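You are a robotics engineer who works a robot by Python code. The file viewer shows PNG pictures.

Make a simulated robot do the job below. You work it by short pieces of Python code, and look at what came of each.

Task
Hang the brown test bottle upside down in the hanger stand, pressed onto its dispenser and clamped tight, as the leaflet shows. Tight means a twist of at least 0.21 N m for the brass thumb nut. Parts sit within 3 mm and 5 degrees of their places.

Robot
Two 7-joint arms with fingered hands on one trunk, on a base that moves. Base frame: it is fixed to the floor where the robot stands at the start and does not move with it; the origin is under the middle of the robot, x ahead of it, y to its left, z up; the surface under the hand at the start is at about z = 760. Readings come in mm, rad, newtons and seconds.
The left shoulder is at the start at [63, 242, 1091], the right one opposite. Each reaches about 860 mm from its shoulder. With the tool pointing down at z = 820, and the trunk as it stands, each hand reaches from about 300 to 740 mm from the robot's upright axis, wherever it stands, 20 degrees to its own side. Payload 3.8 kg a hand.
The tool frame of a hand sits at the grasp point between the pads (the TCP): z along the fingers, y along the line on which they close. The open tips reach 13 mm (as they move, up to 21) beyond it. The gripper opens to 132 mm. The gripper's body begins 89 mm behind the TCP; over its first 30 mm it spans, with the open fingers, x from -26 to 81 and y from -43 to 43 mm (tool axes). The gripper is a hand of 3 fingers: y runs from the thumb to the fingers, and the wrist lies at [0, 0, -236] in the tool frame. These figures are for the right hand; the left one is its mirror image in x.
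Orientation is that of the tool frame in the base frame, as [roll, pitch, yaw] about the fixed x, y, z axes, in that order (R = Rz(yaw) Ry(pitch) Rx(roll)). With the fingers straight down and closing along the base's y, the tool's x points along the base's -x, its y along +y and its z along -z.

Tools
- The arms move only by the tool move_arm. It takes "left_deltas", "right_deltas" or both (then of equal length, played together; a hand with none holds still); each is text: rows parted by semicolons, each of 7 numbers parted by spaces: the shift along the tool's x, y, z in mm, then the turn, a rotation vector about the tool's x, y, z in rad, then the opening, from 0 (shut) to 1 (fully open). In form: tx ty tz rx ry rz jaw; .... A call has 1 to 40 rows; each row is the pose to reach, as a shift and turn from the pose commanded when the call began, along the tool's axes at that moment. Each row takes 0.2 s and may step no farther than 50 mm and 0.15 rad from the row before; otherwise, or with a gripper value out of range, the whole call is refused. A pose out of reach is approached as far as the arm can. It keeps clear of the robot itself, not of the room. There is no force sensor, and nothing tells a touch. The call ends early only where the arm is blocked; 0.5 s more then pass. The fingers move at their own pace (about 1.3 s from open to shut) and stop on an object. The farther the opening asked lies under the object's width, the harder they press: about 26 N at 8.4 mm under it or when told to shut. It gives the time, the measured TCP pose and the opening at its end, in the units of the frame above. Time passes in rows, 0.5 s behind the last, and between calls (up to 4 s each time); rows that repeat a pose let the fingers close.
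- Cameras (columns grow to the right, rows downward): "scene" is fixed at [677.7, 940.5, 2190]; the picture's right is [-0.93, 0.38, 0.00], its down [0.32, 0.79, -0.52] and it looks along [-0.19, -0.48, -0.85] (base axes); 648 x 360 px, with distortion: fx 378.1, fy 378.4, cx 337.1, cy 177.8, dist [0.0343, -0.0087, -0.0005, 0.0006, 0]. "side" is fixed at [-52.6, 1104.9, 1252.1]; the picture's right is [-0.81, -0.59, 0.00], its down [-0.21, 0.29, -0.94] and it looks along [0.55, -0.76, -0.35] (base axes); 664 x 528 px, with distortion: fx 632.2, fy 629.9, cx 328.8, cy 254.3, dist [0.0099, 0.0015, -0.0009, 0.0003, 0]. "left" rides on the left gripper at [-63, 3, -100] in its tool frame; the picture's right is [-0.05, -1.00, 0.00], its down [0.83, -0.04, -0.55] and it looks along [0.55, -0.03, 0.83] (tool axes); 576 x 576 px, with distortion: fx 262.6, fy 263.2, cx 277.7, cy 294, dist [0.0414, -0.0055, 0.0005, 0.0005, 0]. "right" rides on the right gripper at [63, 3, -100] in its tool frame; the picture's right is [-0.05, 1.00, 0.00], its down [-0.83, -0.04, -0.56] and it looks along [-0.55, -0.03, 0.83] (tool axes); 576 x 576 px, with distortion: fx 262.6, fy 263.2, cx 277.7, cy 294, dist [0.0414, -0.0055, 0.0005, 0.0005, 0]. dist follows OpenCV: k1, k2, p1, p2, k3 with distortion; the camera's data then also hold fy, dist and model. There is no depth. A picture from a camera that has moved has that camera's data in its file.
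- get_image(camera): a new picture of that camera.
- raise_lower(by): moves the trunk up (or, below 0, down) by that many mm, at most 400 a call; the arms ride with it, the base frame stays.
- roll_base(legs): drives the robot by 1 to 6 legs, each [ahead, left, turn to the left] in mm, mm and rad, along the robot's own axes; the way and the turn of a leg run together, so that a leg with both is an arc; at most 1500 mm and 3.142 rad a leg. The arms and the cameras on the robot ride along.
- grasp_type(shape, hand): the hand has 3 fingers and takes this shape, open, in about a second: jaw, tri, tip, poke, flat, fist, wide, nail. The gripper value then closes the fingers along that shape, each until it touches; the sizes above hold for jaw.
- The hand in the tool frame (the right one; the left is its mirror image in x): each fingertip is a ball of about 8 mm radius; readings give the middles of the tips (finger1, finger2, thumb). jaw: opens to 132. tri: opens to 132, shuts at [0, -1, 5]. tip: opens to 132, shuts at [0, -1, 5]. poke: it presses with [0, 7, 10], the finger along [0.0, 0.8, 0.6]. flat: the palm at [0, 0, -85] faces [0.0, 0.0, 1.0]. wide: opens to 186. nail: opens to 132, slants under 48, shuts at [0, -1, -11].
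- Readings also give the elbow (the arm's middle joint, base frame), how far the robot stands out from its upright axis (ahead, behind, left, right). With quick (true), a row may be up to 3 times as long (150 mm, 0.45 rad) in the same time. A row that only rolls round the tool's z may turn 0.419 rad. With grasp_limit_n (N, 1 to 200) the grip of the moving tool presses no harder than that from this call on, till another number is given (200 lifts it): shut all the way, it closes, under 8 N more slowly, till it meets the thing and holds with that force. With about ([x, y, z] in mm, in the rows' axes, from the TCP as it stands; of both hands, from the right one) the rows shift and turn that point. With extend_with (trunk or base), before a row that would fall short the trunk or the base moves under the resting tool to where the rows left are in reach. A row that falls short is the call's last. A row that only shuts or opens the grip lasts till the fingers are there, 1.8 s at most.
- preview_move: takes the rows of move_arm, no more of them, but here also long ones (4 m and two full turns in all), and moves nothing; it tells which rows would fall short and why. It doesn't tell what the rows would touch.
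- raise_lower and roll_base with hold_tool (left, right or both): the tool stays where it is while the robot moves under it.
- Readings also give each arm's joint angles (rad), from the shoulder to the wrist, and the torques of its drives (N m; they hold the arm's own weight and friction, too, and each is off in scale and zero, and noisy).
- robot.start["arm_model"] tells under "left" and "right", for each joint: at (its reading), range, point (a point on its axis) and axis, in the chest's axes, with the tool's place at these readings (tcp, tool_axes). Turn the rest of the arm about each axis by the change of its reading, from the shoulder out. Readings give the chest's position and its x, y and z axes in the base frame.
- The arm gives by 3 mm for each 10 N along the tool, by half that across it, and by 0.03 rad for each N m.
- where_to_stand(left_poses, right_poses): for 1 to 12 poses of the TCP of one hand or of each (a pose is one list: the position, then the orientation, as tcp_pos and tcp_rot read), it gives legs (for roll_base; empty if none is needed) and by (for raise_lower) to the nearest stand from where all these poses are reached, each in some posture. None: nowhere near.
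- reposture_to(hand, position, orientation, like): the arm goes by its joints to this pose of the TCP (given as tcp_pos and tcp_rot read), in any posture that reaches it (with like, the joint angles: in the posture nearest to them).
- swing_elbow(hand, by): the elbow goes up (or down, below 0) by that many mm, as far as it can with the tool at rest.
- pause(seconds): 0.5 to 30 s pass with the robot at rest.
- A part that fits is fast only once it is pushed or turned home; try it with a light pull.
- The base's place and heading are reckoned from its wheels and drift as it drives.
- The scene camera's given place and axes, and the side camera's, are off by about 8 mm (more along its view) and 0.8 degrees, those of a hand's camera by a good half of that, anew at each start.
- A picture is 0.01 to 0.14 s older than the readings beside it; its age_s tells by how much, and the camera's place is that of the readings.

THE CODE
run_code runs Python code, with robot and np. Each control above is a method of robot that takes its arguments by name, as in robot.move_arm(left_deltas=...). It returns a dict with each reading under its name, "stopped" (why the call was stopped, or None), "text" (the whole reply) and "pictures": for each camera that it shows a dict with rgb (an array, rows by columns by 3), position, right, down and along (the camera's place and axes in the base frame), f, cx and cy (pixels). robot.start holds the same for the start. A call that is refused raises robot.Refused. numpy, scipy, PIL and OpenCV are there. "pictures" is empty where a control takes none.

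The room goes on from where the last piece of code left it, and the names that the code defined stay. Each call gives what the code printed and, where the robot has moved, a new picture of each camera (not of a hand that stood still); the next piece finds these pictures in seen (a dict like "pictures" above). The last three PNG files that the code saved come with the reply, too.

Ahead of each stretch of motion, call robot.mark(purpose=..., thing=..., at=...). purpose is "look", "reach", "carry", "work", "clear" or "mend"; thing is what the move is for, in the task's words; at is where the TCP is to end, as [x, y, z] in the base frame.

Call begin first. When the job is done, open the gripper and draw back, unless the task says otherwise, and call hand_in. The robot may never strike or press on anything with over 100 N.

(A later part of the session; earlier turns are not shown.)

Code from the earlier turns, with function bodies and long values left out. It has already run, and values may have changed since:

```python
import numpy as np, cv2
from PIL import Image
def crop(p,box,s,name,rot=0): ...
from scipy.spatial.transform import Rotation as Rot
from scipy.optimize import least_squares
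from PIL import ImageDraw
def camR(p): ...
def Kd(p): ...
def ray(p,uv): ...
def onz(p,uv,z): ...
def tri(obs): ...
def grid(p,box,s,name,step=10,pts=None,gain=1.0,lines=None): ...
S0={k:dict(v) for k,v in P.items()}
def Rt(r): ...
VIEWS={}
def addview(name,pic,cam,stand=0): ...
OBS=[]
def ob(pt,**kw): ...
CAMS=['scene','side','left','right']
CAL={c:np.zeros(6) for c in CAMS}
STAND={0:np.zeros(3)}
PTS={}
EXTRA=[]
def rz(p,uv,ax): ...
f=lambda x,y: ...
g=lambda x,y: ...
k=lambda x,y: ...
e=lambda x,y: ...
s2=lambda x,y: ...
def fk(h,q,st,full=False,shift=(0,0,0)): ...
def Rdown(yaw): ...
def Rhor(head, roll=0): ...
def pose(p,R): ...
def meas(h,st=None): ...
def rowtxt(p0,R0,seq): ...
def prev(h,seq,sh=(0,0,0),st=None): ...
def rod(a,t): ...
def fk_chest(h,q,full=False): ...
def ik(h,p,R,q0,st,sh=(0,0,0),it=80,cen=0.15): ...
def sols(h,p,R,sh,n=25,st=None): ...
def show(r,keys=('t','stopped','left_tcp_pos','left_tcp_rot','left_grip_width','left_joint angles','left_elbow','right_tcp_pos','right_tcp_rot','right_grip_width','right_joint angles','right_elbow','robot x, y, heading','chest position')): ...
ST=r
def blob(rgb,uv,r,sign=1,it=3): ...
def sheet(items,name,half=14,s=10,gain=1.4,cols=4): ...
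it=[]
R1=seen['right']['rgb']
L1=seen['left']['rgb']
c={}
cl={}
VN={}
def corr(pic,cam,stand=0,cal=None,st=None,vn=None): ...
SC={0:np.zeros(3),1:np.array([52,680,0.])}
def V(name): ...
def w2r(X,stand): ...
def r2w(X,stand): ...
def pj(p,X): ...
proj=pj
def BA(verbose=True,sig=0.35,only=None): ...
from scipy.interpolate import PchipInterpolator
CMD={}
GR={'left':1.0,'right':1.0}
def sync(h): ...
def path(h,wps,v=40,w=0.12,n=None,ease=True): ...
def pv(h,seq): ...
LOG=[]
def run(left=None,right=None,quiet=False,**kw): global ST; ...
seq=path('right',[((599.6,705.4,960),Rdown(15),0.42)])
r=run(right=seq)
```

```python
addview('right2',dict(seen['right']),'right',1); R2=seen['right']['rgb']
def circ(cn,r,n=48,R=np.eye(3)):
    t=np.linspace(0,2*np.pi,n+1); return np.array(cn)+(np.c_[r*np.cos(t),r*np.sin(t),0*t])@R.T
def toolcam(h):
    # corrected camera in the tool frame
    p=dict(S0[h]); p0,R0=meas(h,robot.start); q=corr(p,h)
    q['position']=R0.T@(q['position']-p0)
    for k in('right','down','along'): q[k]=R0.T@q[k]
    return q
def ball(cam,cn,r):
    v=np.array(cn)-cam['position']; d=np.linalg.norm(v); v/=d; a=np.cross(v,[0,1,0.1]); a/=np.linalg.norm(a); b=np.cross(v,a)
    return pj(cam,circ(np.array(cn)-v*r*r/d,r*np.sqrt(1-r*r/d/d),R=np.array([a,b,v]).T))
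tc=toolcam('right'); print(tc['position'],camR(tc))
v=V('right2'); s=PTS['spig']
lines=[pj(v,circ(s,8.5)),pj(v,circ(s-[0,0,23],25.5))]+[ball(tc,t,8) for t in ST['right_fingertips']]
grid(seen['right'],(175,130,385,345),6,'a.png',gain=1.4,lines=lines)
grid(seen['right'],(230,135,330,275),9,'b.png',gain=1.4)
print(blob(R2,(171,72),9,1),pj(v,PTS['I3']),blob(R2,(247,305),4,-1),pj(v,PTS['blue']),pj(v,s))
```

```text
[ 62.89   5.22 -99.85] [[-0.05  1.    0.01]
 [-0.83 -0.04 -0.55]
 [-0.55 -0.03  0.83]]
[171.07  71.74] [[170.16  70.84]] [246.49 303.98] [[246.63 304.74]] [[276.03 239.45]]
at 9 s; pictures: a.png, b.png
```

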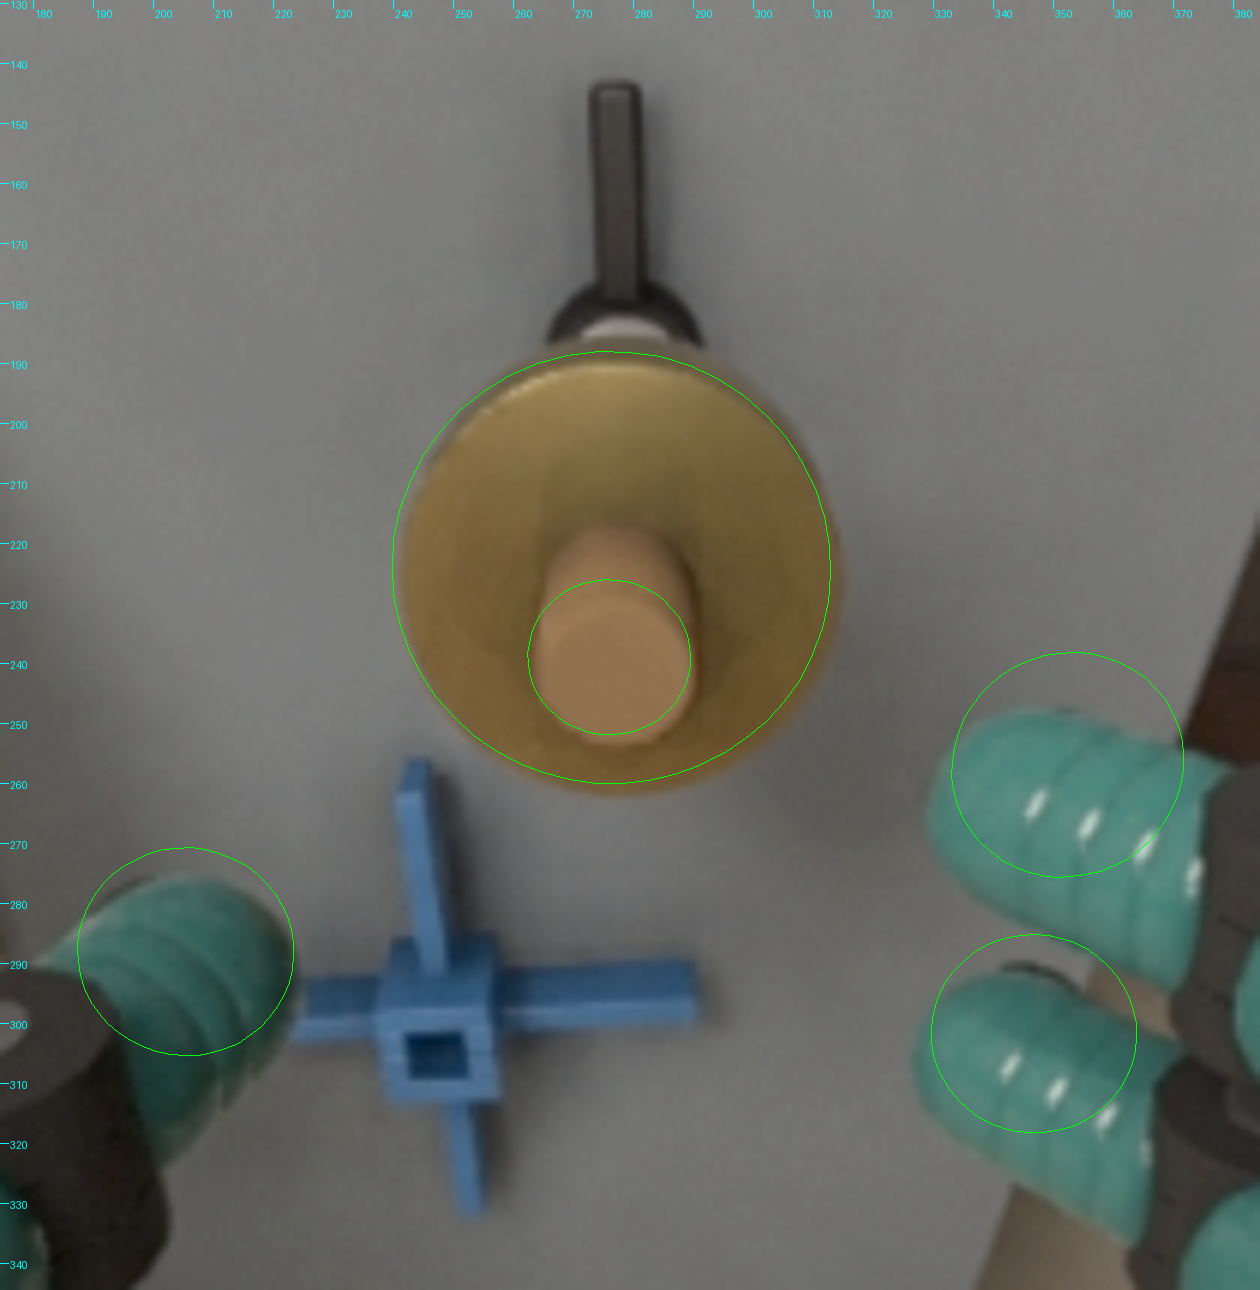

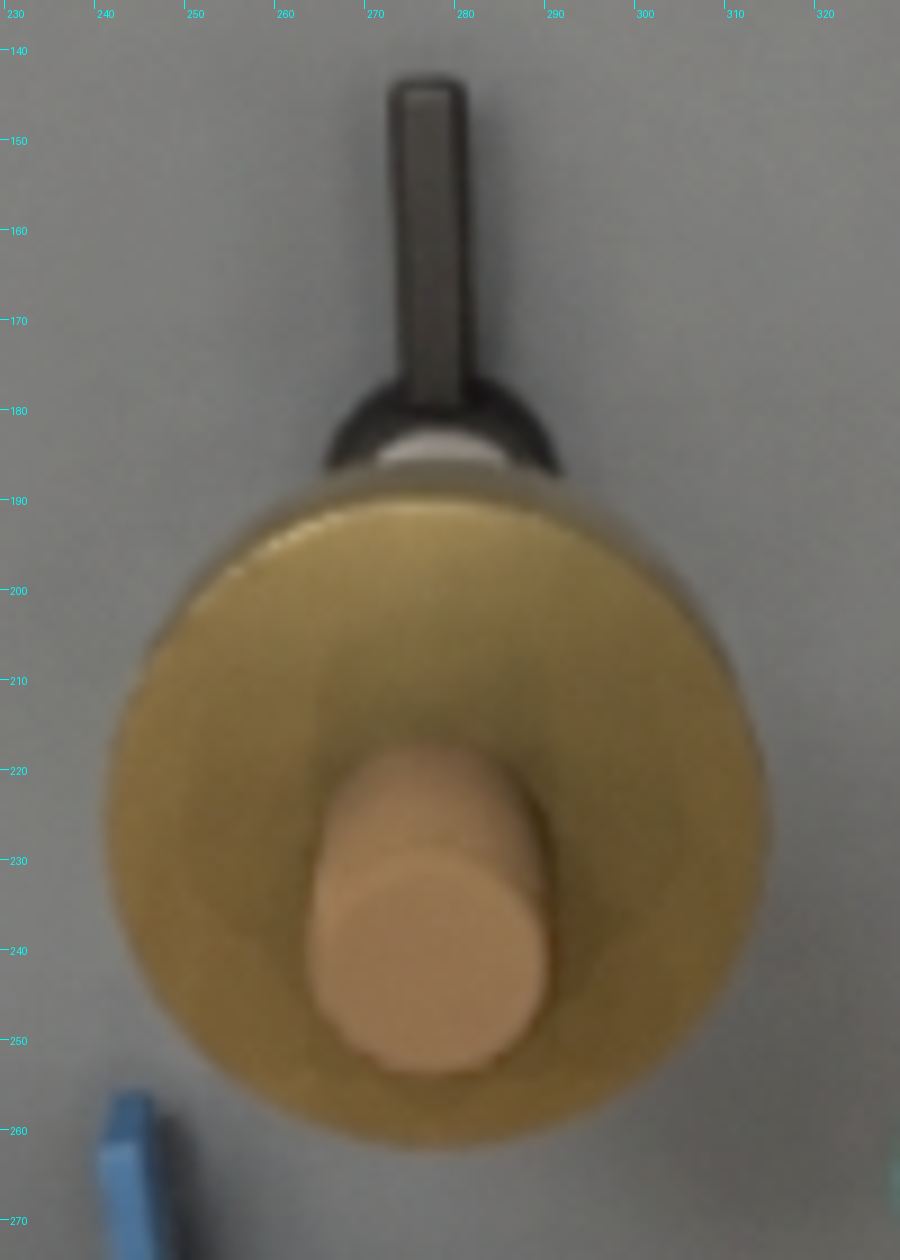

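```python
ob('I3',right2=(171.07,71.74)); ob('blue',right2=(246.8,304.9)); ob('spig',right2=(277.2,241.2))
ob('barend',right2=(276.9,143.6),right1=(282.5,233.8))
BA(only=['spig','barend','fin','clamphole'])
tc=toolcam('right'); tl=toolcam('left')
grid(S0['right'],(60,220,500,370),3,'a.png',gain=1.4,lines=[ball(tc,t,8) for t in robot.start['right_fingertips']])
grid(S0['left'],(60,200,500,350),3,'b.png',gain=1.8,lines=[ball(tl,t,8) for t in robot.start['left_fingertips']])
v=V('side0'); LL=[]
for h in('left','right'):
    p,R=meas(h,robot.start); LL+=[ball(v,p+R@np.array(t),8) for t in robot.start[h+'_fingertips']]
grid(S0['side'],(410,20,540,125),9,'c.png',gain=1.8,lines=LL)
```

```text
scene [ 1.09  0.07 -3.78] [ 0.62 -0.61 -0.55] sd [4.32 4.22 4.81] [0.16 0.17 0.2 ]
side [-0.3   4.02  3.42] [-0.19  0.05  0.09] sd [3.2  3.21 3.78] [0.16 0.16 0.16]
left [ 1.18  1.53 -2.17] [ 0.03 -0.27  0.19] sd [2.19 2.32 2.65] [0.24 0.17 0.18]
right [ 1.24 -0.59  1.08] [ 0.18 -0.1  -0.31] sd [2.3  2.23 2.58] [0.16 0.15 0.17]
stand 1 [-1.7  -4.75] 0.09276087728153143
 vn right0 [ 0.13 -0.15  0.35] [ 0.07  0.03 -0.01]
 vn left0 [ 0.14  0.15 -0.1 ] [-0.02 -0.01  0.09]
 vn right1 [ 0.13  0.21 -0.28] [-0.02 -0.04 -0.  ]
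 vn left1 [-0.08 -0.08  0.06] [ 0.02 -0.03 -0.05]
 vn right2 [-0.2  -0.09 -0.04] [-0.02 -0.   -0.03]
barend [556.85 691.89 759.95] sd [2.68 2.65 4.23] right2:0.1 right1:0.1
clamphole [458.44 649.57 777.38] sd [2.52 2.51 3.11] side0:0.2 scene0:0.1 right1:0.4 left1:0.2
fin [448.04 711.98 791.09] sd [2.58 2.59 3.07] left1:0.2 right1:0.3 side0:0.2 scene0:0.2
spig [598.15 702.12 902.13] sd [2.6  2.65 2.9 ] side0:0.2 scene0:0.3 right1:0.2 right2:0.1
at 9 s; pictures: a.png, b.png, c.png
```

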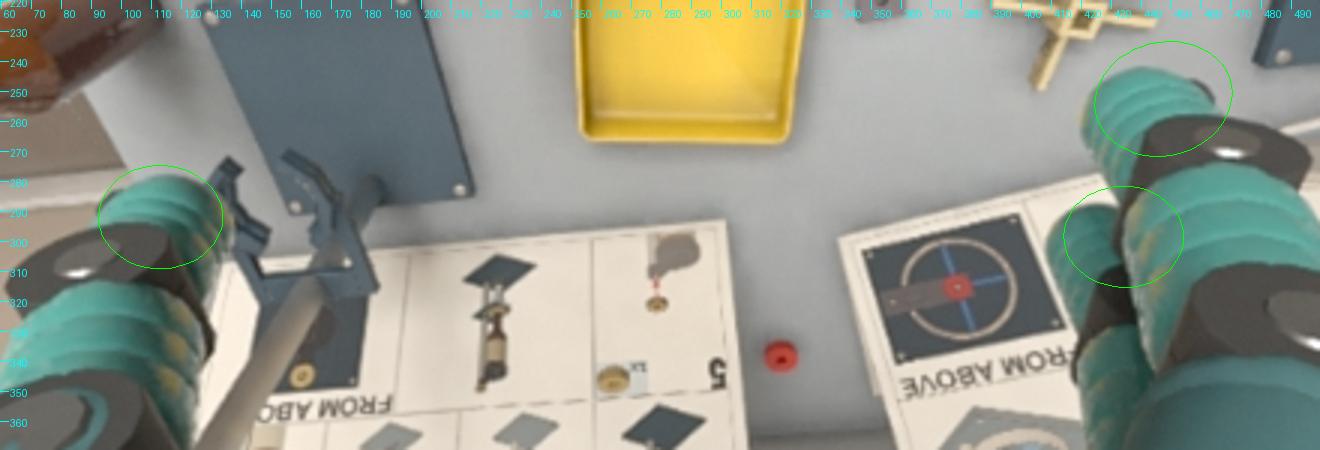

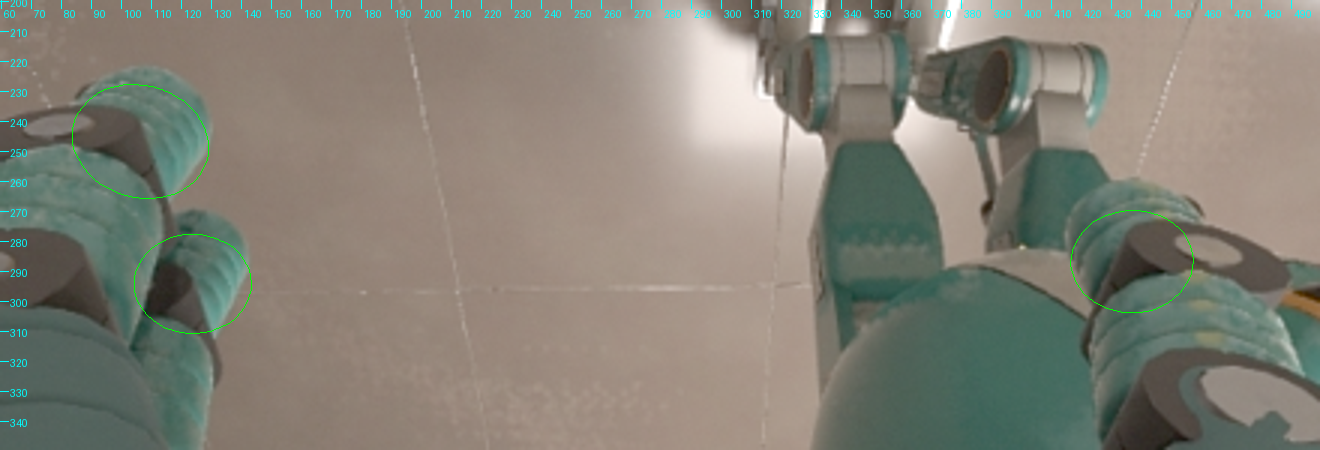

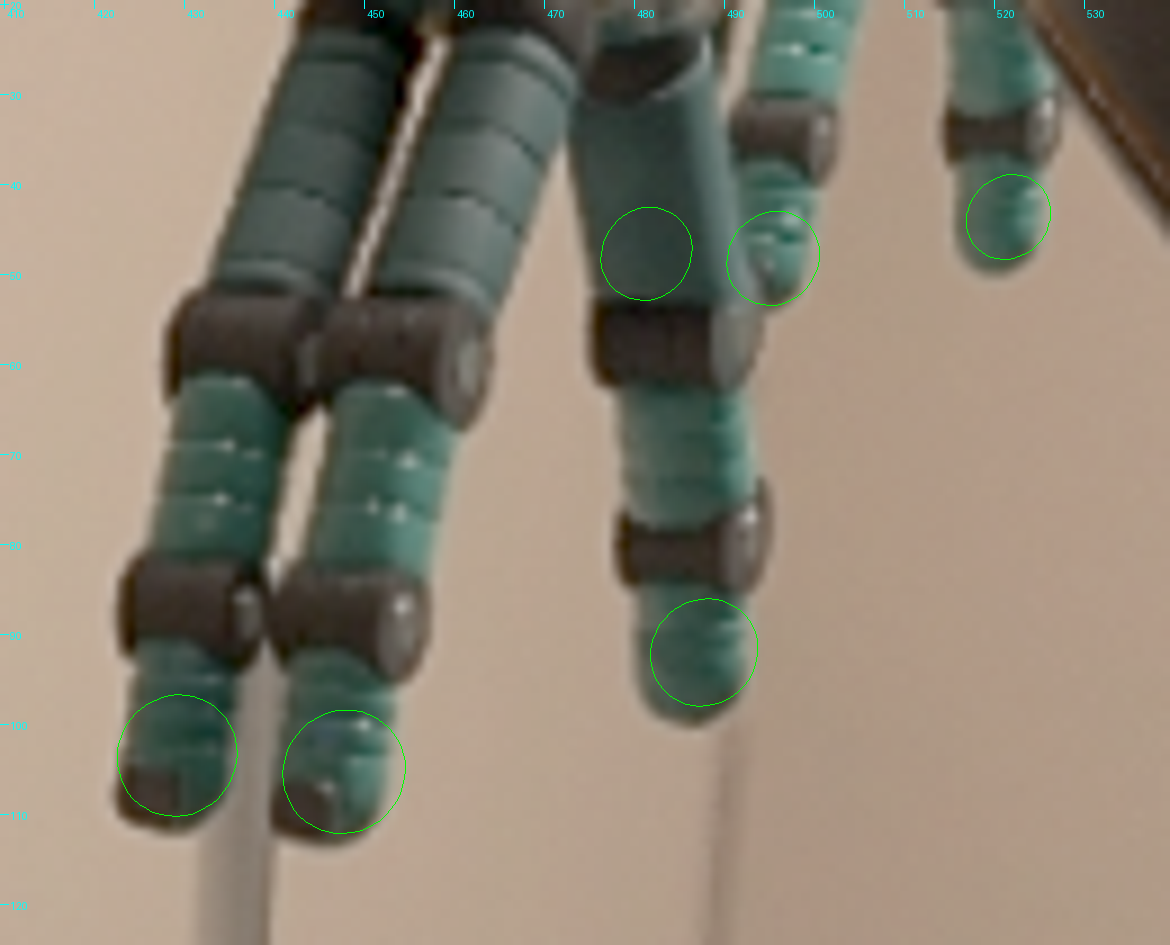

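```python
from scipy.ndimage import map_coordinates
def teal(rgb):
    f=rgb.astype(np.float32); return cv2.GaussianBlur((f[...,1]-f[...,0])/(f.sum(2)+30)*3,(0,0),0.5)
def radial(F,c0,a0,a1,r0,r1,n=13,sign=-1):
    out=[]
    for a in np.radians(np.linspace(a0,a1,n)):
        rr=np.arange(r0,r1,.2); u=c0[0]+rr*np.cos(a); v=c0[1]+rr*np.sin(a)
        g=sign*np.gradient(map_coordinates(F,[v,u],order=3)); i=g.argmax(); out.append((u[i],v[i]))
    return np.array(out)
def GmR(rgb):
    f=rgb.astype(np.float32); return cv2.GaussianBlur(f[...,1]-f[...,0],(0,0),0.6)
TIP=[]  # view, hand, tip centre (tool), type, pts
def addtip(view,h,tip,typ,c0,a0,a1,r0,r1):
    TIP.append((view,h,np.array(tip,float),typ,radial(GmR(VIEWS[view]['pic']['rgb']),c0,a0,a1,r0,r1,9)))
addtip('right0','right',(0,-75,4),1,(116,295),-115,10,11,26)
addtip('right0','right',(12,74.3,5),0,(439,258),-190,-75,11,26)
addtip('right0','right',(-12,74.3,5),0,(425,302),-190,-95,10,22)
addtip('left0','left',(0,-75,4),1,(433,276),-190,-70,11,26)
addtip('left0','left',(-12,74.3,5),0,(109,239),-110,10,11,26)
addtip('left0','left',(12,74.3,5),0,(124,285),-85,10,10,22)
addtip('right2','right',(0,-32.2,3.4),1,(207,292),-95,30,11,24)
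addtip('right2','right',(12,34.1,5),0,(346,264),-220,-100,11,24)
addtip('right2','right',(-12,34.1,5),0,(342,307),-220,-110,10,22)
for i,(vw,box) in enumerate([('right0',(60,220,500,370)),('left0',(60,200,500,350)),('right2',(175,230,385,345))]):
    grid(VIEWS[vw]['pic'],box,3 if i<2 else 6,'abc'[i]+'.png',gain=1.5,pts=np.vstack([t[4] for t in TIP if t[0]==vw]))
NOM={}
for h in('left','right'):
    p=dict(S0[h]); p0,R0=meas(h,robot.start); p['position']=R0.T@(p['position']-p0)
    for k in('right','down','along'): p[k]=R0.T@p[k]
    NOM[h]=p; print(p['position'])
def toolcam(h,cal=None): return corr(NOM[h],h,0,cal)
def nrays(p,uv):
    K,d=Kd(p); n=cv2.undistortPointsIter(np.array(uv,float).reshape(-1,1,2),K,d,None,None,(3,50,1e-10)).reshape(-1,2)
    v=np.c_[n,np.ones(len(n))]; return v/np.linalg.norm(v,axis=1)[:,None]
TR=[nrays(NOM[t[1]],t[4]) for t in TIP]
def tipres(cal,rad):
    out=[]
    for t,nr in zip(TIP,TR):
        q=toolcam(t[1],cal); d=t[2]-q['position']; out.append(np.linalg.norm(np.cross(nr@camR(q),d),axis=1)-rad[t[3]])
    return out
def f(x):
    cal={'left':np.r_[x[:3],CAL['left'][3:]],'right':np.r_[x[3:6],CAL['right'][3:]]}
    return np.r_[np.concatenate(tipres(cal,x[6:8]))/.5,x[:6]/3]
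s=least_squares(f,np.r_[np.zeros(6),7.5,7.5],loss='soft_l1'); print(s.x, np.sqrt(np.diag(np.linalg.inv(s.jac.T@s.jac))))
print((s.fun[:-6]*.5).reshape(-1,9))
```

```text
[-62.6   4.7 -99.5]
[  64.01    4.   -101.02]
[ 1.16  5.54 -2.61  2.86 -2.92 -0.94  7.32  8.27] [0.28 0.27 0.51 0.24 0.2  0.54 0.24 0.23]
[[-0.25  0.11 -0.1  -0.04 -0.71 -2.06 -0.46 -0.   -2.21]
 [-0.17 -0.14 -0.05  0.16  0.04  0.03 -0.03 -0.01 -0.22]
 [-0.07  0.21  0.12  0.14  0.24  0.68  0.78  0.69  0.6 ]
 [ 0.3  -0.14 -0.1  -0.66 -1.    5.45  0.76  0.28  0.13]
 [-0.65 -0.41 -0.37 -0.39 -0.22 -0.18 -0.14 -0.02  0.23]
 [ 0.37  0.39  0.41  0.16  0.15  0.03 -0.05 -0.12 -0.07]
 [-0.15  0.32  0.32  0.31  0.1   0.45  0.06 -0.12  3.19]
 [ 0.44  0.4   0.2  -0.09 -0.21 -0.34 -0.42 -0.52 -0.58]
 [-0.15 -0.09 -0.13 -0.06 -0.07 -0.16 -0.03  0.11  0.15]]
at 9 s; pictures: a.png, b.png, c.png
```

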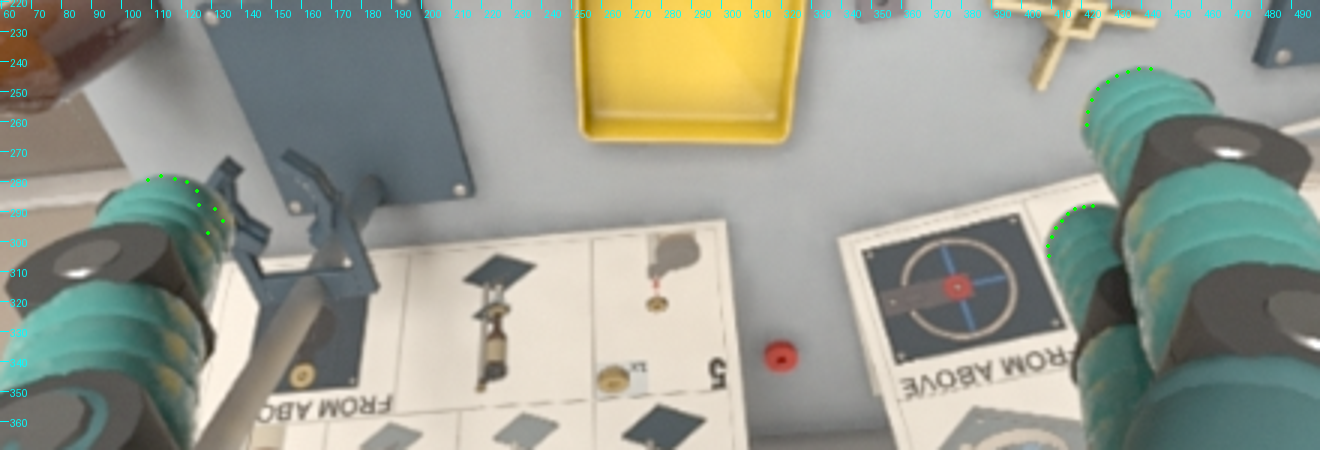

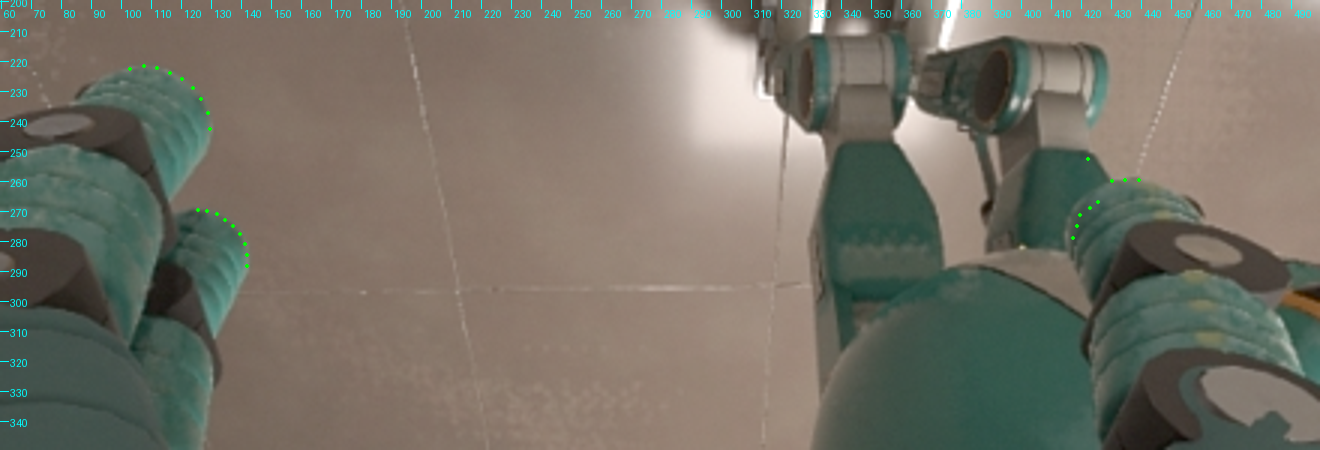

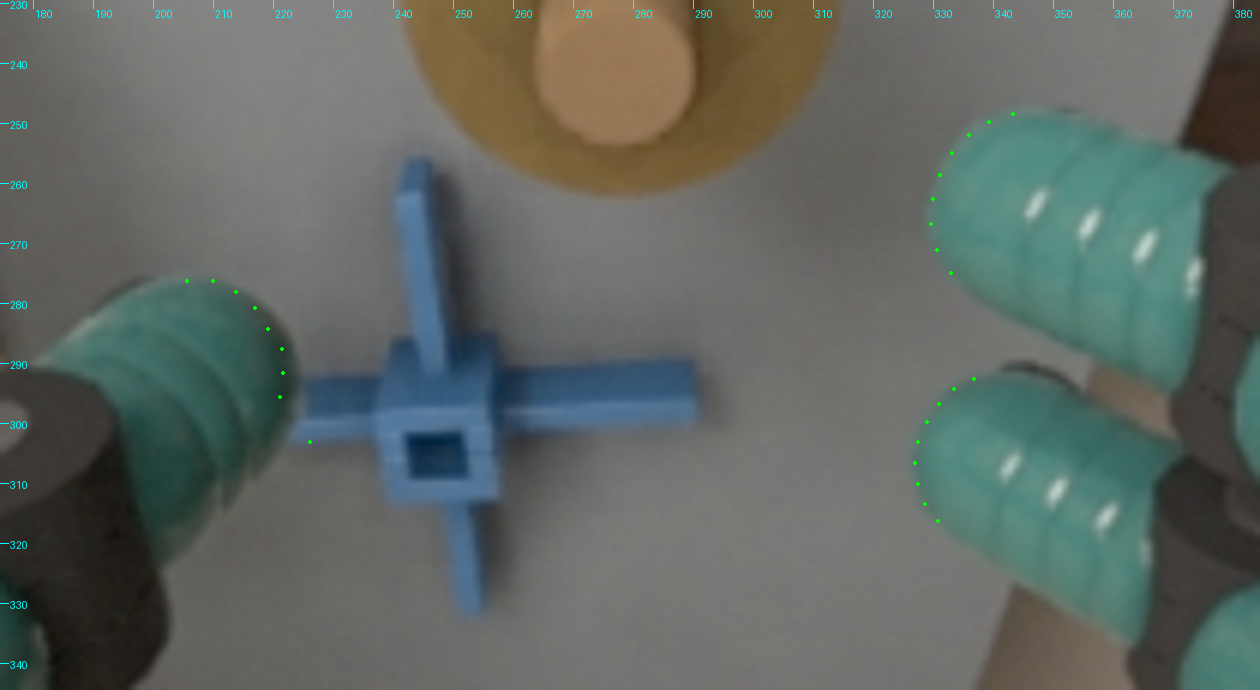

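```python
def rel(pic,h,st):
    p0,R0=meas(h,st); return R0.T@(pic['position']-p0),(camR(pic)@R0).ravel()
np.set_printoptions(precision=3)
print(rel(S0['right'],'right',robot.start)); print(rel(VIEWS['right2']['pic'],'right',ST)); print(rel(ST['pictures']['right'],'right',ST) if 'right' in ST['pictures'] else ST['pictures'].keys())
print(rel(S0['left'],'left',robot.start))
for i in range(3):
    g=robot.get_image(camera='right'); print(g['pictures']['right']['position'],g['pictures']['right']['along'],g.get('right_tcp_pos'),g.get('right_tcp_rot'),g.get('t'))
print(g['text']); print(VIEWS['right2']['pic']['position'])
g=robot.get_image(camera='left'); print(rel(g['pictures']['left'],'left',ST))
np.set_printoptions(precision=2)
```

```text
(array([  64.011,    3.997, -101.022]), array([-0.052,  0.999,  0.004, -0.83 , -0.041, -0.556, -0.555, -0.032,  0.831]))
(array([  64.425,    3.657, -100.045]), array([-0.053,  0.999, -0.001, -0.831, -0.044, -0.555, -0.555, -0.028,  0.832]))
dict_keys([])
(array([-62.603,   4.703, -99.498]), array([-0.053, -0.999, -0.002,  0.831, -0.042, -0.555,  0.554, -0.031,  0.832]))
[ 537.5  693.  1059.7] [ 0.543  0.112 -0.832] None None None
[ 537.5  693.  1059.7] [ 0.543  0.112 -0.832] None None None
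[ 537.5  693.  1059.7] [ 0.543  0.112 -0.832] None None None
taken
[ 537.5  693.  1059.7]
(array([ -62.745,    3.776, -100.206]), array([-0.052, -0.999,  0.   ,  0.831, -0.043, -0.554,  0.553, -0.028,  0.832]))
at 9 s; pictures: none, as the robot has not moved
```

```python
a_=0.0528; t_=np.arcsin(0.5548)
Zr=rod(np.array([0,0,1.]),a_)
NOM['right'].update(position=Zr@np.array([63.2,0,-100.]),right=Zr@np.array([0,1.,0]),down=Zr@np.array([-np.cos(t_),0,-np.sin(t_)]),along=Zr@np.array([-np.sin(t_),0,np.cos(t_)]))
M=np.diag([-1.,1,1])
NOM['left'].update(position=M@NOM['right']['position'],right=-M@NOM['right']['right'],down=M@NOM['right']['down'],along=M@NOM['right']['along'])
def tcp_from_pic(pic,h):
    R=Rot.from_matrix(camR(pic).T@camR(NOM[h])).as_matrix(); return pic['position']-R@NOM[h]['position'],R
for vw in('right0','left0','right1','left1','right2'):
    p,R=tcp_from_pic(VIEWS[vw]['pic'],VIEWS[vw]['cam']); print(vw,p,np.degrees(Rot.from_matrix(R@Rdown(0).T).as_rotvec()))
RAD=[7.35,8.35]
EXTRA.append(lambda p,cal,s:np.concatenate(tipres(cal,RAD))/0.9)
BA(only=['spig','barend','fin','clamphole','I2','nut'])
p,R=tcp_from_pic(VIEWS['right2']['pic'],'right')
v=corr(VIEWS['right2']['pic'],'right')
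sp=w2r(PTS['spig'],1); print(sp, onz(v,(277.2,241.2),sp[2]),'tool',R.T@(onz(v,(277.2,241.2),sp[2])-p))
b1=onz(v,(276.9,143.6),768); b2=onz(v,(278.2,178),768); print(np.degrees(np.arctan2(*(b2-b1)[[1,0]])))
print(CMD['right'][0],p)
```

```text
right0 [ 371.05    7.39 1199.83] [-0.02 -0.02 -0.12]
left0 [ 298.48  322.37 1148.01] [-0.1   0.01  0.02]
right1 [ 417.79  692.52 1198.4 ] [-0.02 -0.09  0.45]
left1 [ 341.92 1005.58 1147.76] [-0.21 -0.05  0.57]
right2 [599.38 705.75 959.68] [-0.07  0.01 14.77]
scene [ 1.79 -0.11 -3.04] [ 0.66 -0.49 -0.51] sd [4.3  4.18 4.24] [0.15 0.16 0.17]
side [0.35 3.24 1.64] [-0.19  0.15  0.09] sd [2.68 2.58 3.26] [0.15 0.13 0.14]
left [ 0.27  5.58 -1.85] [ 0.   -0.36  0.26] sd [0.56 0.51 0.59] [0.18 0.15 0.13]
right [ 3.08 -2.96 -2.09] [ 0.22 -0.13 -0.25] sd [0.37 0.38 0.56] [0.15 0.13 0.12]
stand 1 [-0.71 -5.51] 0.08303873966353223
 vn right0 [ 0.07 -0.13  0.3 ] [ 0.07  0.01 -0.01]
 vn left0 [ 0.08  0.04 -0.01] [-0.01 -0.01  0.07]
 vn right1 [-0.02  0.21 -0.26] [-0.02 -0.09 -0.01]
 vn left1 [-0.11 -0.13  0.05] [ 0.04 -0.03 -0.07]
 vn right2 [-0.07 -0.05 -0.14] [-0.02  0.   -0.02]
I2 [391.13 588.91 778.06] sd [1.53 1.78 1.47] left0:0.1 side0:0.2 scene0:0.0 right1:0.1 left1:0.2
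barend [553.49 692.22 761.96] sd [1.9  2.06 3.27] right2:0.1 right1:0.1
clamphole [455.14 650.17 779.54] sd [1.71 1.93 1.62] side0:0.2 scene0:0.1 right1:0.4 left1:0.2
fin [444.88 712.48 793.21] sd [1.79 2.   1.58] left1:0.2 right1:0.3 side0:0.3 scene0:0.2
nut [380.47 309.71 777.1 ] sd [1.29 1.2  1.56] right0:0.0 left0:0.2 side0:0.1 scene0:0.2 right1:0.2
spig [594.82 702.35 903.88] sd [1.79 2.08 1.33] side0:0.2 scene0:0.4 right1:0.1 right2:0.1
[595.56 707.08 903.88] [595.62 707.2  903.88] tool [ 3.25  2.43 55.8 ]
14.344653711307025
[599.6 705.4 960. ] [599.38 705.75 959.68]
at 9 s; pictures: none, as the robot has not moved
```

```python
Rg=Rdown(14.6)
pg=np.array([595.6,707.2,898.5])-Rg@np.array([0,3.0,0])
seq=path('right',[(pg+[0,0,25],Rg,0.3),(pg,Rg,0.24)],v=20)
r=run(right=seq)
r=run(right=[(pg,Rg,0.0)],grasp_limit_n=18)
```

```text
right t 10.7 pos [595.6 703.2 898.7] err [-0.76 -1.1   0.2 ] rot err(deg,base) [-0.02 -0.06  0.16] grip 31.5 
  q [2.112, 0.569, -1.485, 1.276, 1.775, -1.473, -0.677] tau [14.07, 3.52, 5.94, -2.48, 0.08, 0.05, -0.08] elbow [449.4, 444.6, 1156.3] tips [[12.2, 23.5, 5.5], [-12.2, 23.4, 5.3], [-0.6, -25.4, 3.6]] chest [80.9, 681.1, 1096.8]
right t 12.5 pos [597.2 703.3 896.6] err [ 0.84 -1.   -1.9 ] rot err(deg,base) [-0.05  0.05  0.16] grip 8.0 
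  q [2.11, 0.569, -1.485, 1.276, 1.773, -1.473, -0.677] tau [14.65, 4.36, 6.43, -2.11, 0.15, -0.03, -0.1] elbow [448.4, 446.8, 1154.5] tips [[12.3, 10.1, 4.7], [-11.9, 11.8, 4.9], [0.6, -12.0, 3.9]] chest [81.1, 681.2, 1096.8]
at 13 s; pictures: scene, right, side
```

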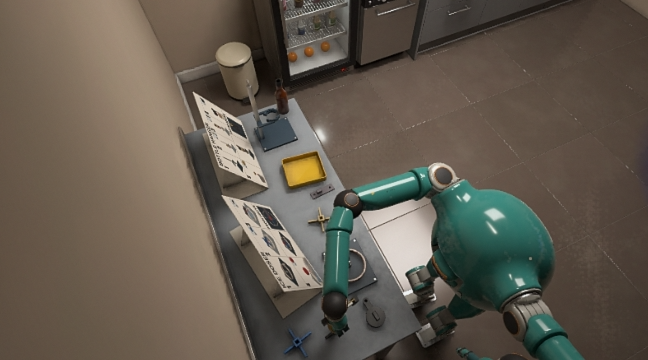

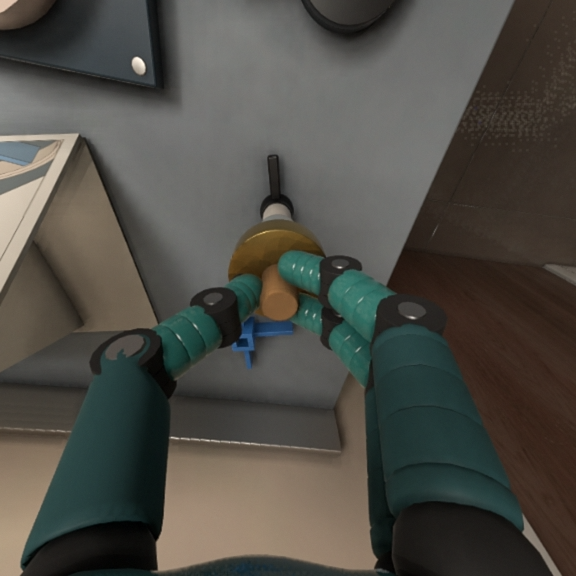

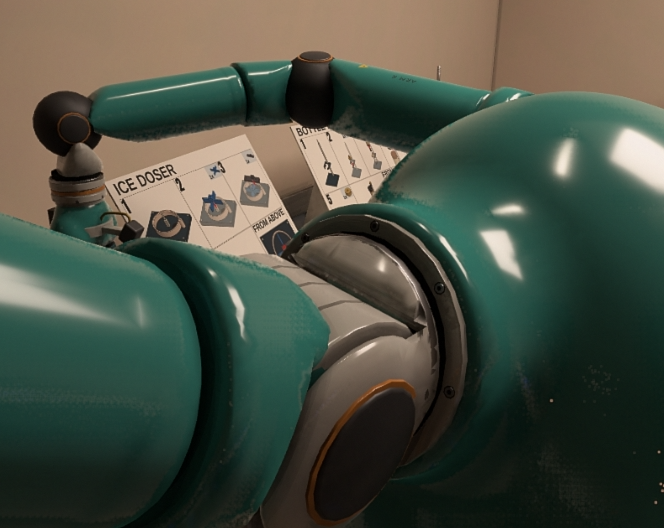

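```python
addview('right3',dict(seen['right']),'right',1); side3=dict(seen['side'])
grid(seen['right'],(215,140,345,340),6,'a.png',gain=1.4)
grid(side3,(425,55,455,95),25,'b.png',gain=1.4,step=5)
Rc=Rdown(3.6)
seq=path('right',[(pg+[0,0,50],Rg,0),((540,660,1040),Rdown(10),0),((480,490,1110),Rc,0)],v=35)
print(len(seq),pv('right',seq))
robot.mark(purpose='carry',thing='dispenser',at=[480,490,1110])
r=run(right=seq)
```

```text
13 every row is in reach
right t 15.6 pos [ 478.9  490.7 1109.2] err [-1.1  0.7 -0.8] rot err(deg,base) [0.31 0.19 0.27] grip 6.6 
  q [2.313, 1.318, -1.264, 1.845, 2.089, -1.834, -0.499] tau [9.94, 0.79, 5.96, -3.25, 0.14, -0.06, -0.03] elbow [336.0, 242.1, 1253.0] tips [[11.6, 4.5, 3.2], [-12.1, 16.0, 5.9], [-0.5, -9.9, 2.8]] chest [79.4, 680.3, 1102.1]
at 16 s; pictures: scene, right, side, a.png, b.png
```

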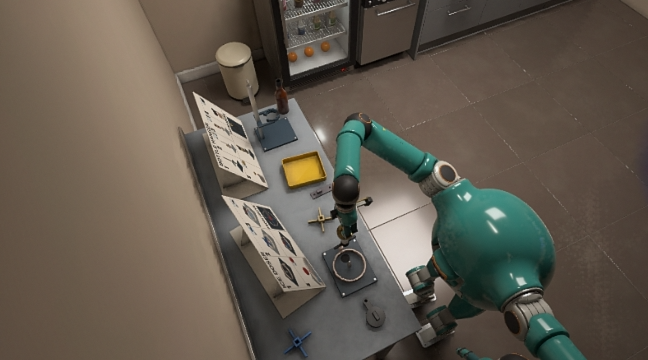

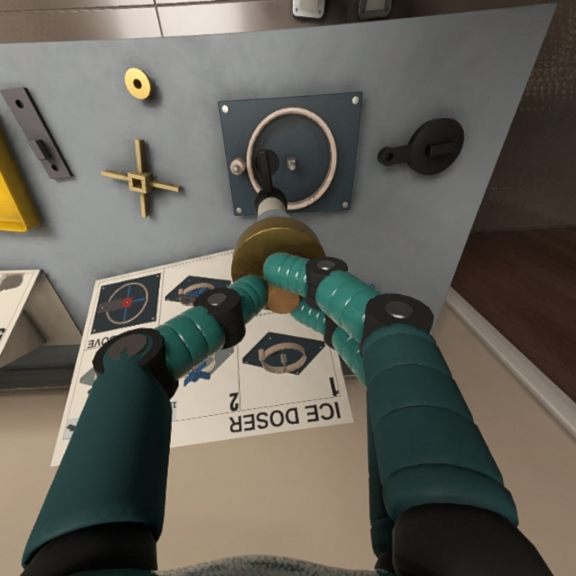

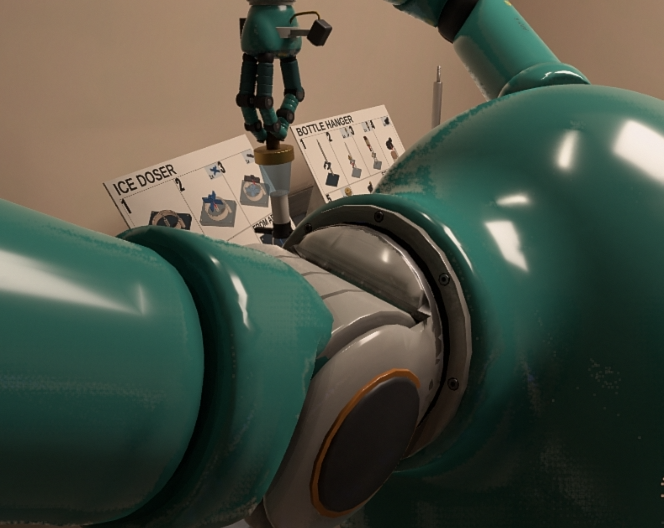

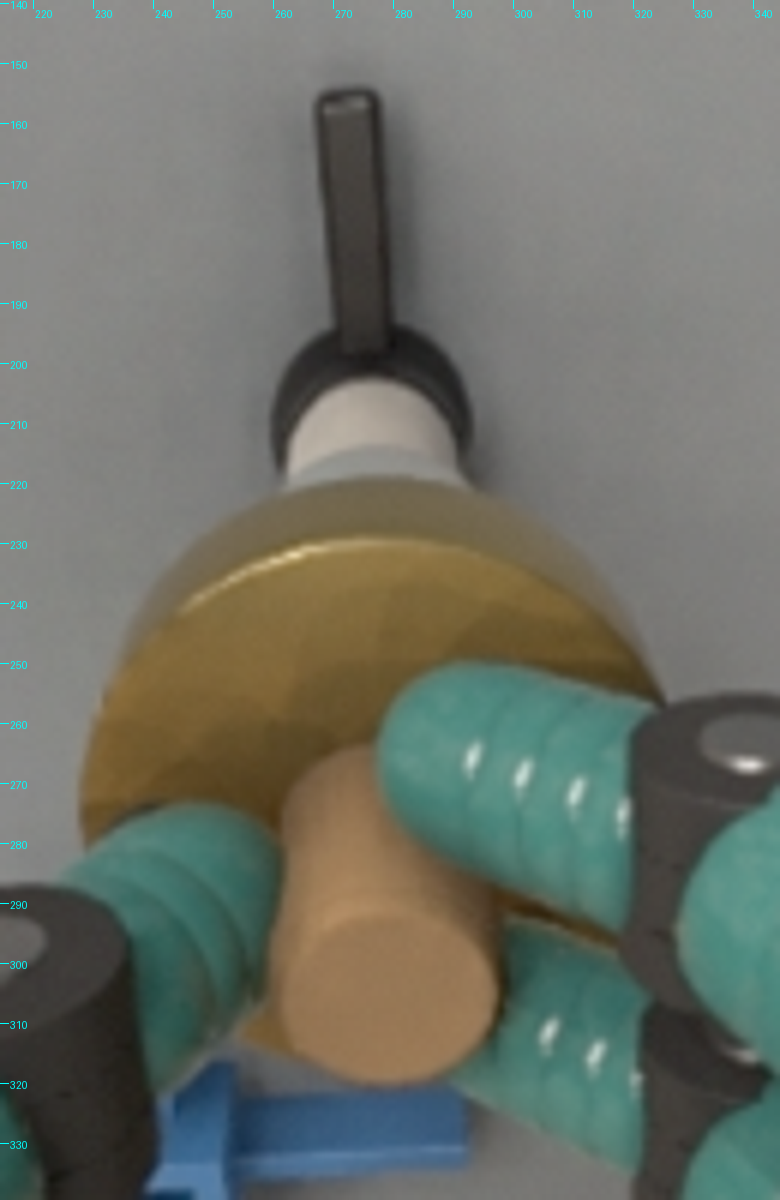

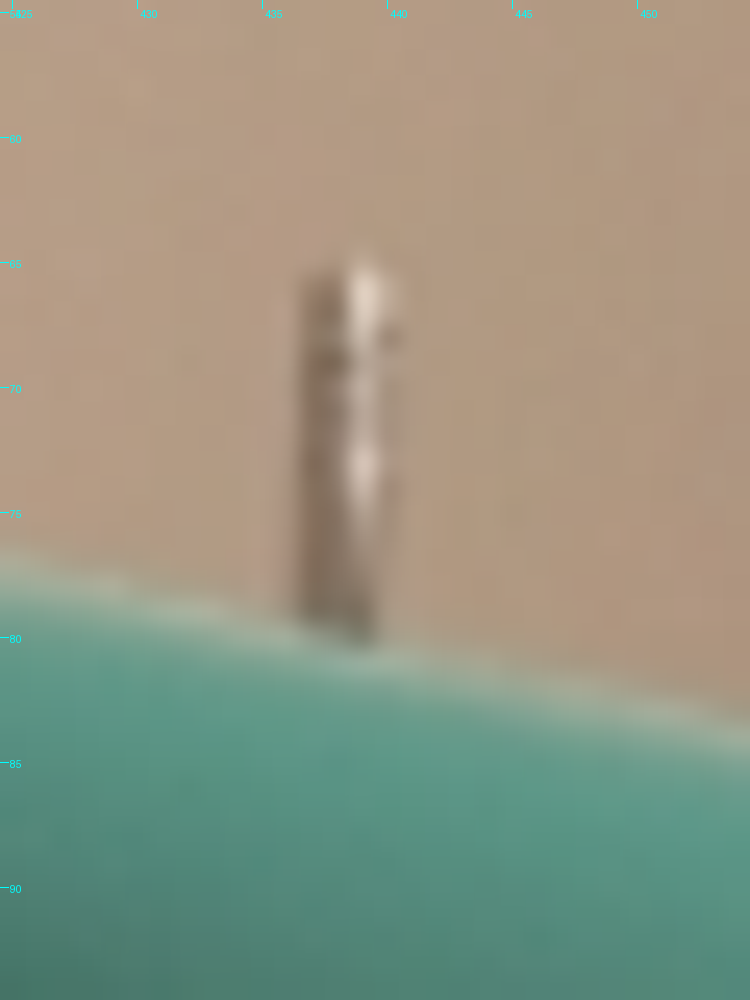

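```python
addview('right4',dict(seen['right']),'right',1); side4=dict(seen['side'])
grid(seen['right'],(215,140,345,340),6,'a.png',gain=1.4)
grid(side4,(230,90,320,250),7,'b.png',gain=1.6)
g=robot.get_image(camera='right')['pictures']['right']
grid(g,(215,140,345,340),6,'c.png',gain=1.4)
print(np.abs(g['rgb'].astype(int)-seen['right']['rgb']).mean())
```

```text
12.796087319958847
at 16 s; pictures: a.png, b.png, c.png
```

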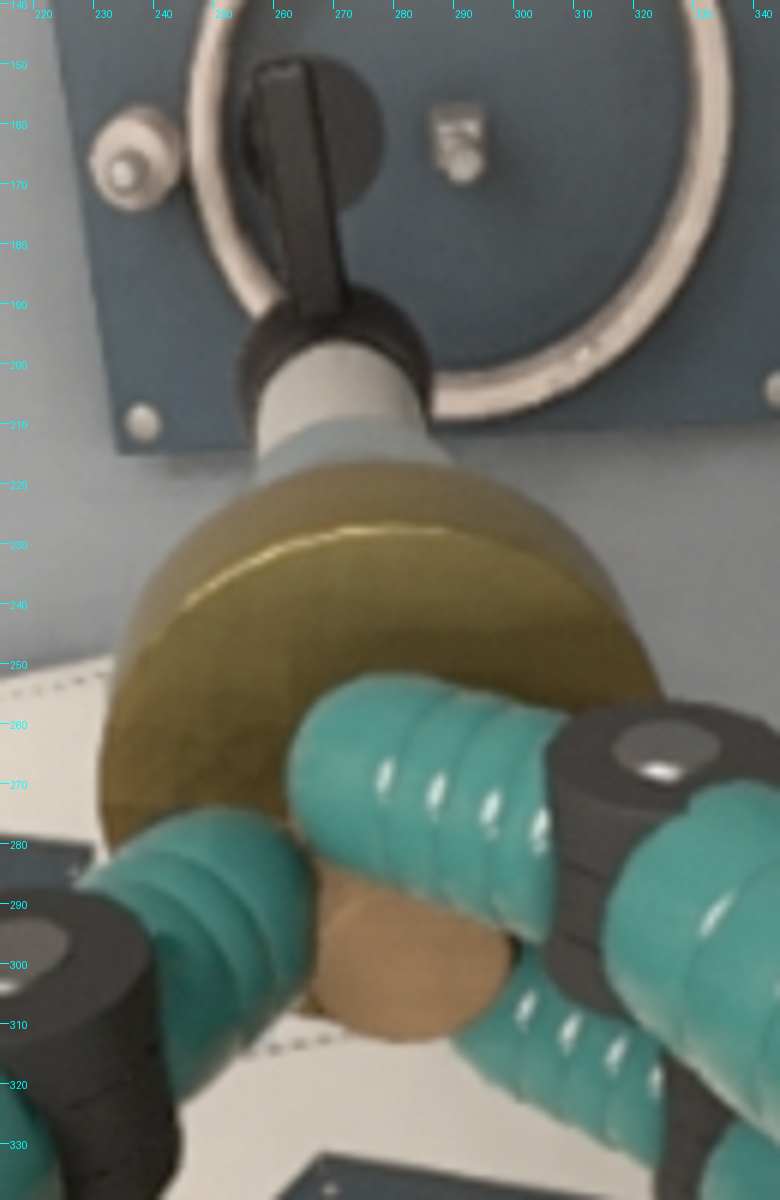

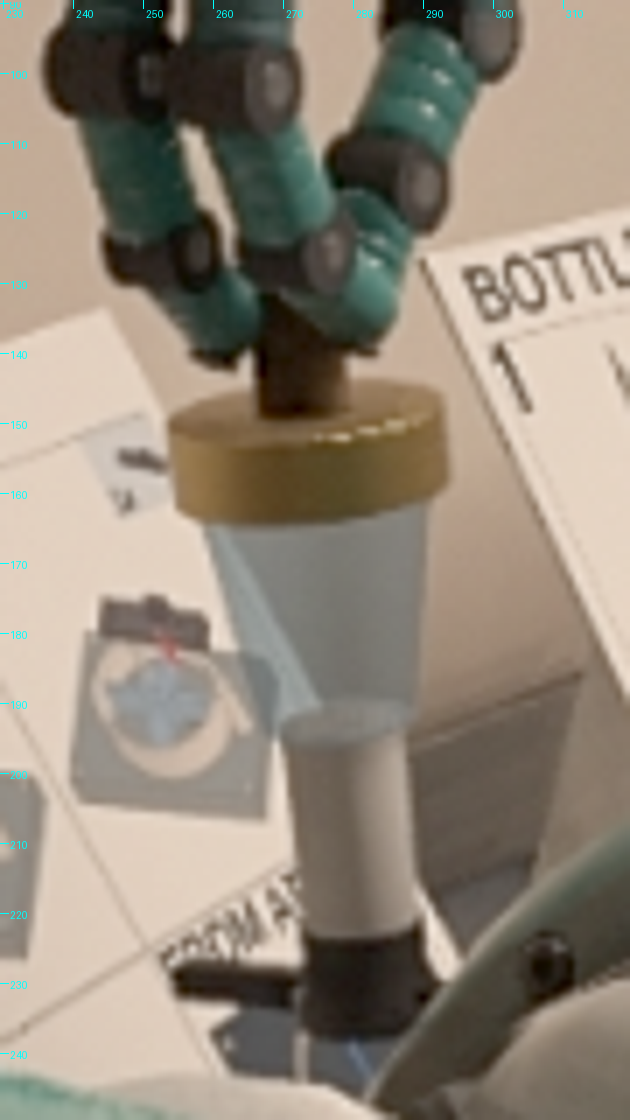

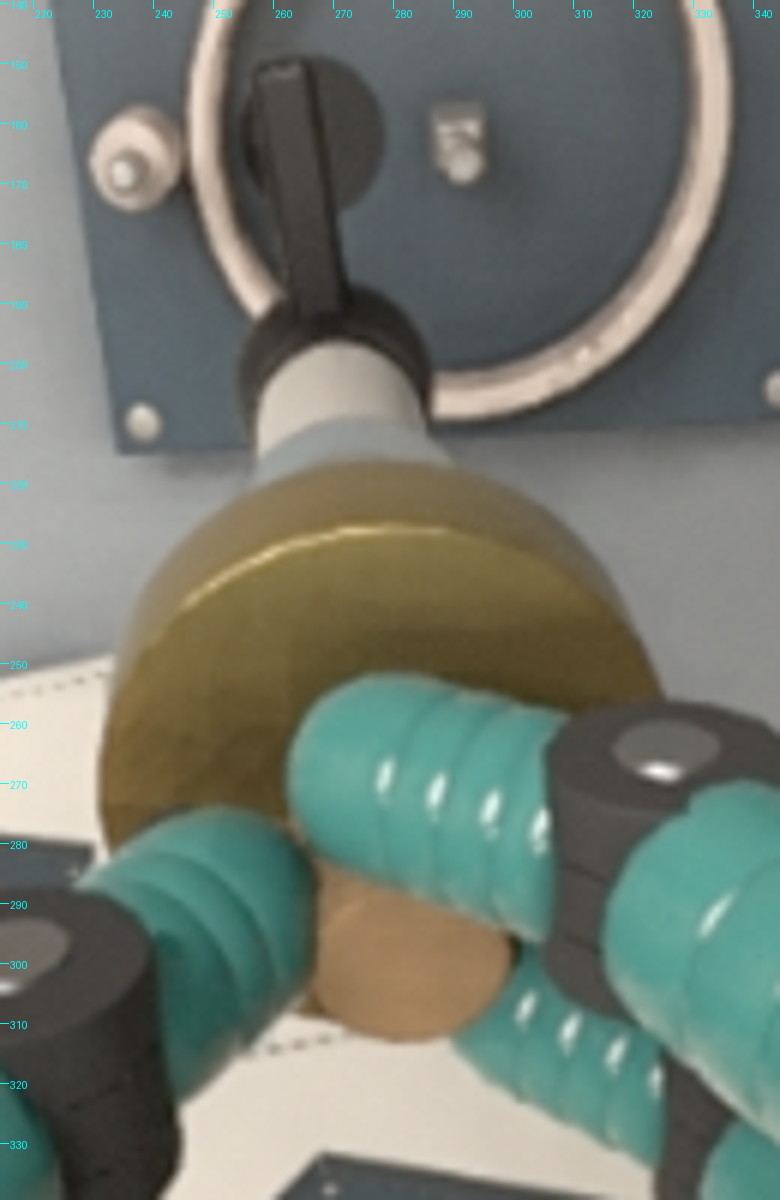

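```python
tc=toolcam('right')
def gray(rgb,s=0.6): return cv2.GaussianBlur(rgb.astype(np.float32).mean(2),(0,0),s)
def circle_res(cam,uv,cn,ax,r):
    d=nrays(cam,uv)@camR(cam); t=((cn-cam['position'])@ax)/(d@ax); X=cam['position']+d*t[:,None]
    return np.linalg.norm(X-cn,axis=1)-r
f6=lambda L:np.array([(215+x/6-.5,140+y/6-.5) for x,y in L])
# right3 (just gripped), right4 (now)
D3=dict(top=f6([(283,990),(310,1055),(390,1086),(465,1060),(499,995),(470,935),(390,910),(315,935)]),col=f6([(79,810),(95,730),(180,610),(290,548),(390,537),(500,560),(600,625),(665,705)]),base=f6([(272,430),(290,365),(325,332),(420,332),(455,365),(472,420)]),bar=f6([(348,92)]))
D4=dict(top=f6([(310,960),(335,1015),(410,1042),(480,1018),(511,955),(350,903)]),col=f6([(98,780),(115,700),(185,603),(290,540),(400,523),(510,545),(605,610),(663,690)]),base=f6([(238,385),(255,325),(290,293),(380,290),(415,325),(433,380)]),bar=f6([(281,62)]))
def disp_model(x):
    R=Rot.from_rotvec(x[3:6]).as_matrix(); return x[:3],R
def dres(x,D,dim):
    p,R=disp_model(x); ax=R[:,2]
    r=[circle_res(tc,D['top'],p,ax,dim[0]),circle_res(tc,D['col'],p+ax*dim[1],ax,dim[2]),circle_res(tc,D['base'],p+ax*dim[3],ax,dim[4])]
    r.append((pj(tc,p+R@np.array([dim[5],0,dim[6]]))[0]-D['bar'][0])*.8)
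    return np.concatenate(r)
def ff(x): return np.r_[dres(x[:6],D3,x[12:]),dres(x[6:12],D4,x[12:]),(x[12:]-[8.5,23,25.5,143,12.5,42,137])/[.5,1,.3,2,.5,1,2],x[3:5]/0.02]
s=least_squares(ff,np.r_[0,0,-5,0,0,0,0,0,0,0,0,0,8.5,23,25.5,143,12.5,42,137])
print(s.x[:3],np.degrees(s.x[3:6])); print(s.x[6:9],np.degrees(s.x[9:12])); print(s.x[12:]); print(s.fun)
DIM=s.x[12:]; DP=s.x[6:12]
```

```text
[ 0.14  3.58 -9.05] [ 0.9   0.54 -1.28]
[-2.09  5.14 -1.33] [ 3.51  3.25 -6.2 ]
[  7.9   23.17  25.43 142.05  13.64  42.02 136.99]
[-0.28 -0.34 -0.04 -0.09 -0.05  0.03 -0.16 -0.2  -0.1  -0.27 -0.06  0.39  0.21 -0.09 -0.54 -0.24  1.16  0.24 -0.05 -0.05  0.25  0.9   0.01  0.14 -0.19 -0.34
 -0.07 -0.01 -0.23 -0.45 -0.02  0.01  0.07  0.29  0.2  -0.04 -0.47 -0.11  0.86  0.21 -0.12  0.17  0.1   0.86 -0.02 -0.12 -1.2   0.17 -0.23 -0.47  2.27  0.02
 -0.    0.79  0.48]
at 16 s; pictures: none, as the robot has not moved
```

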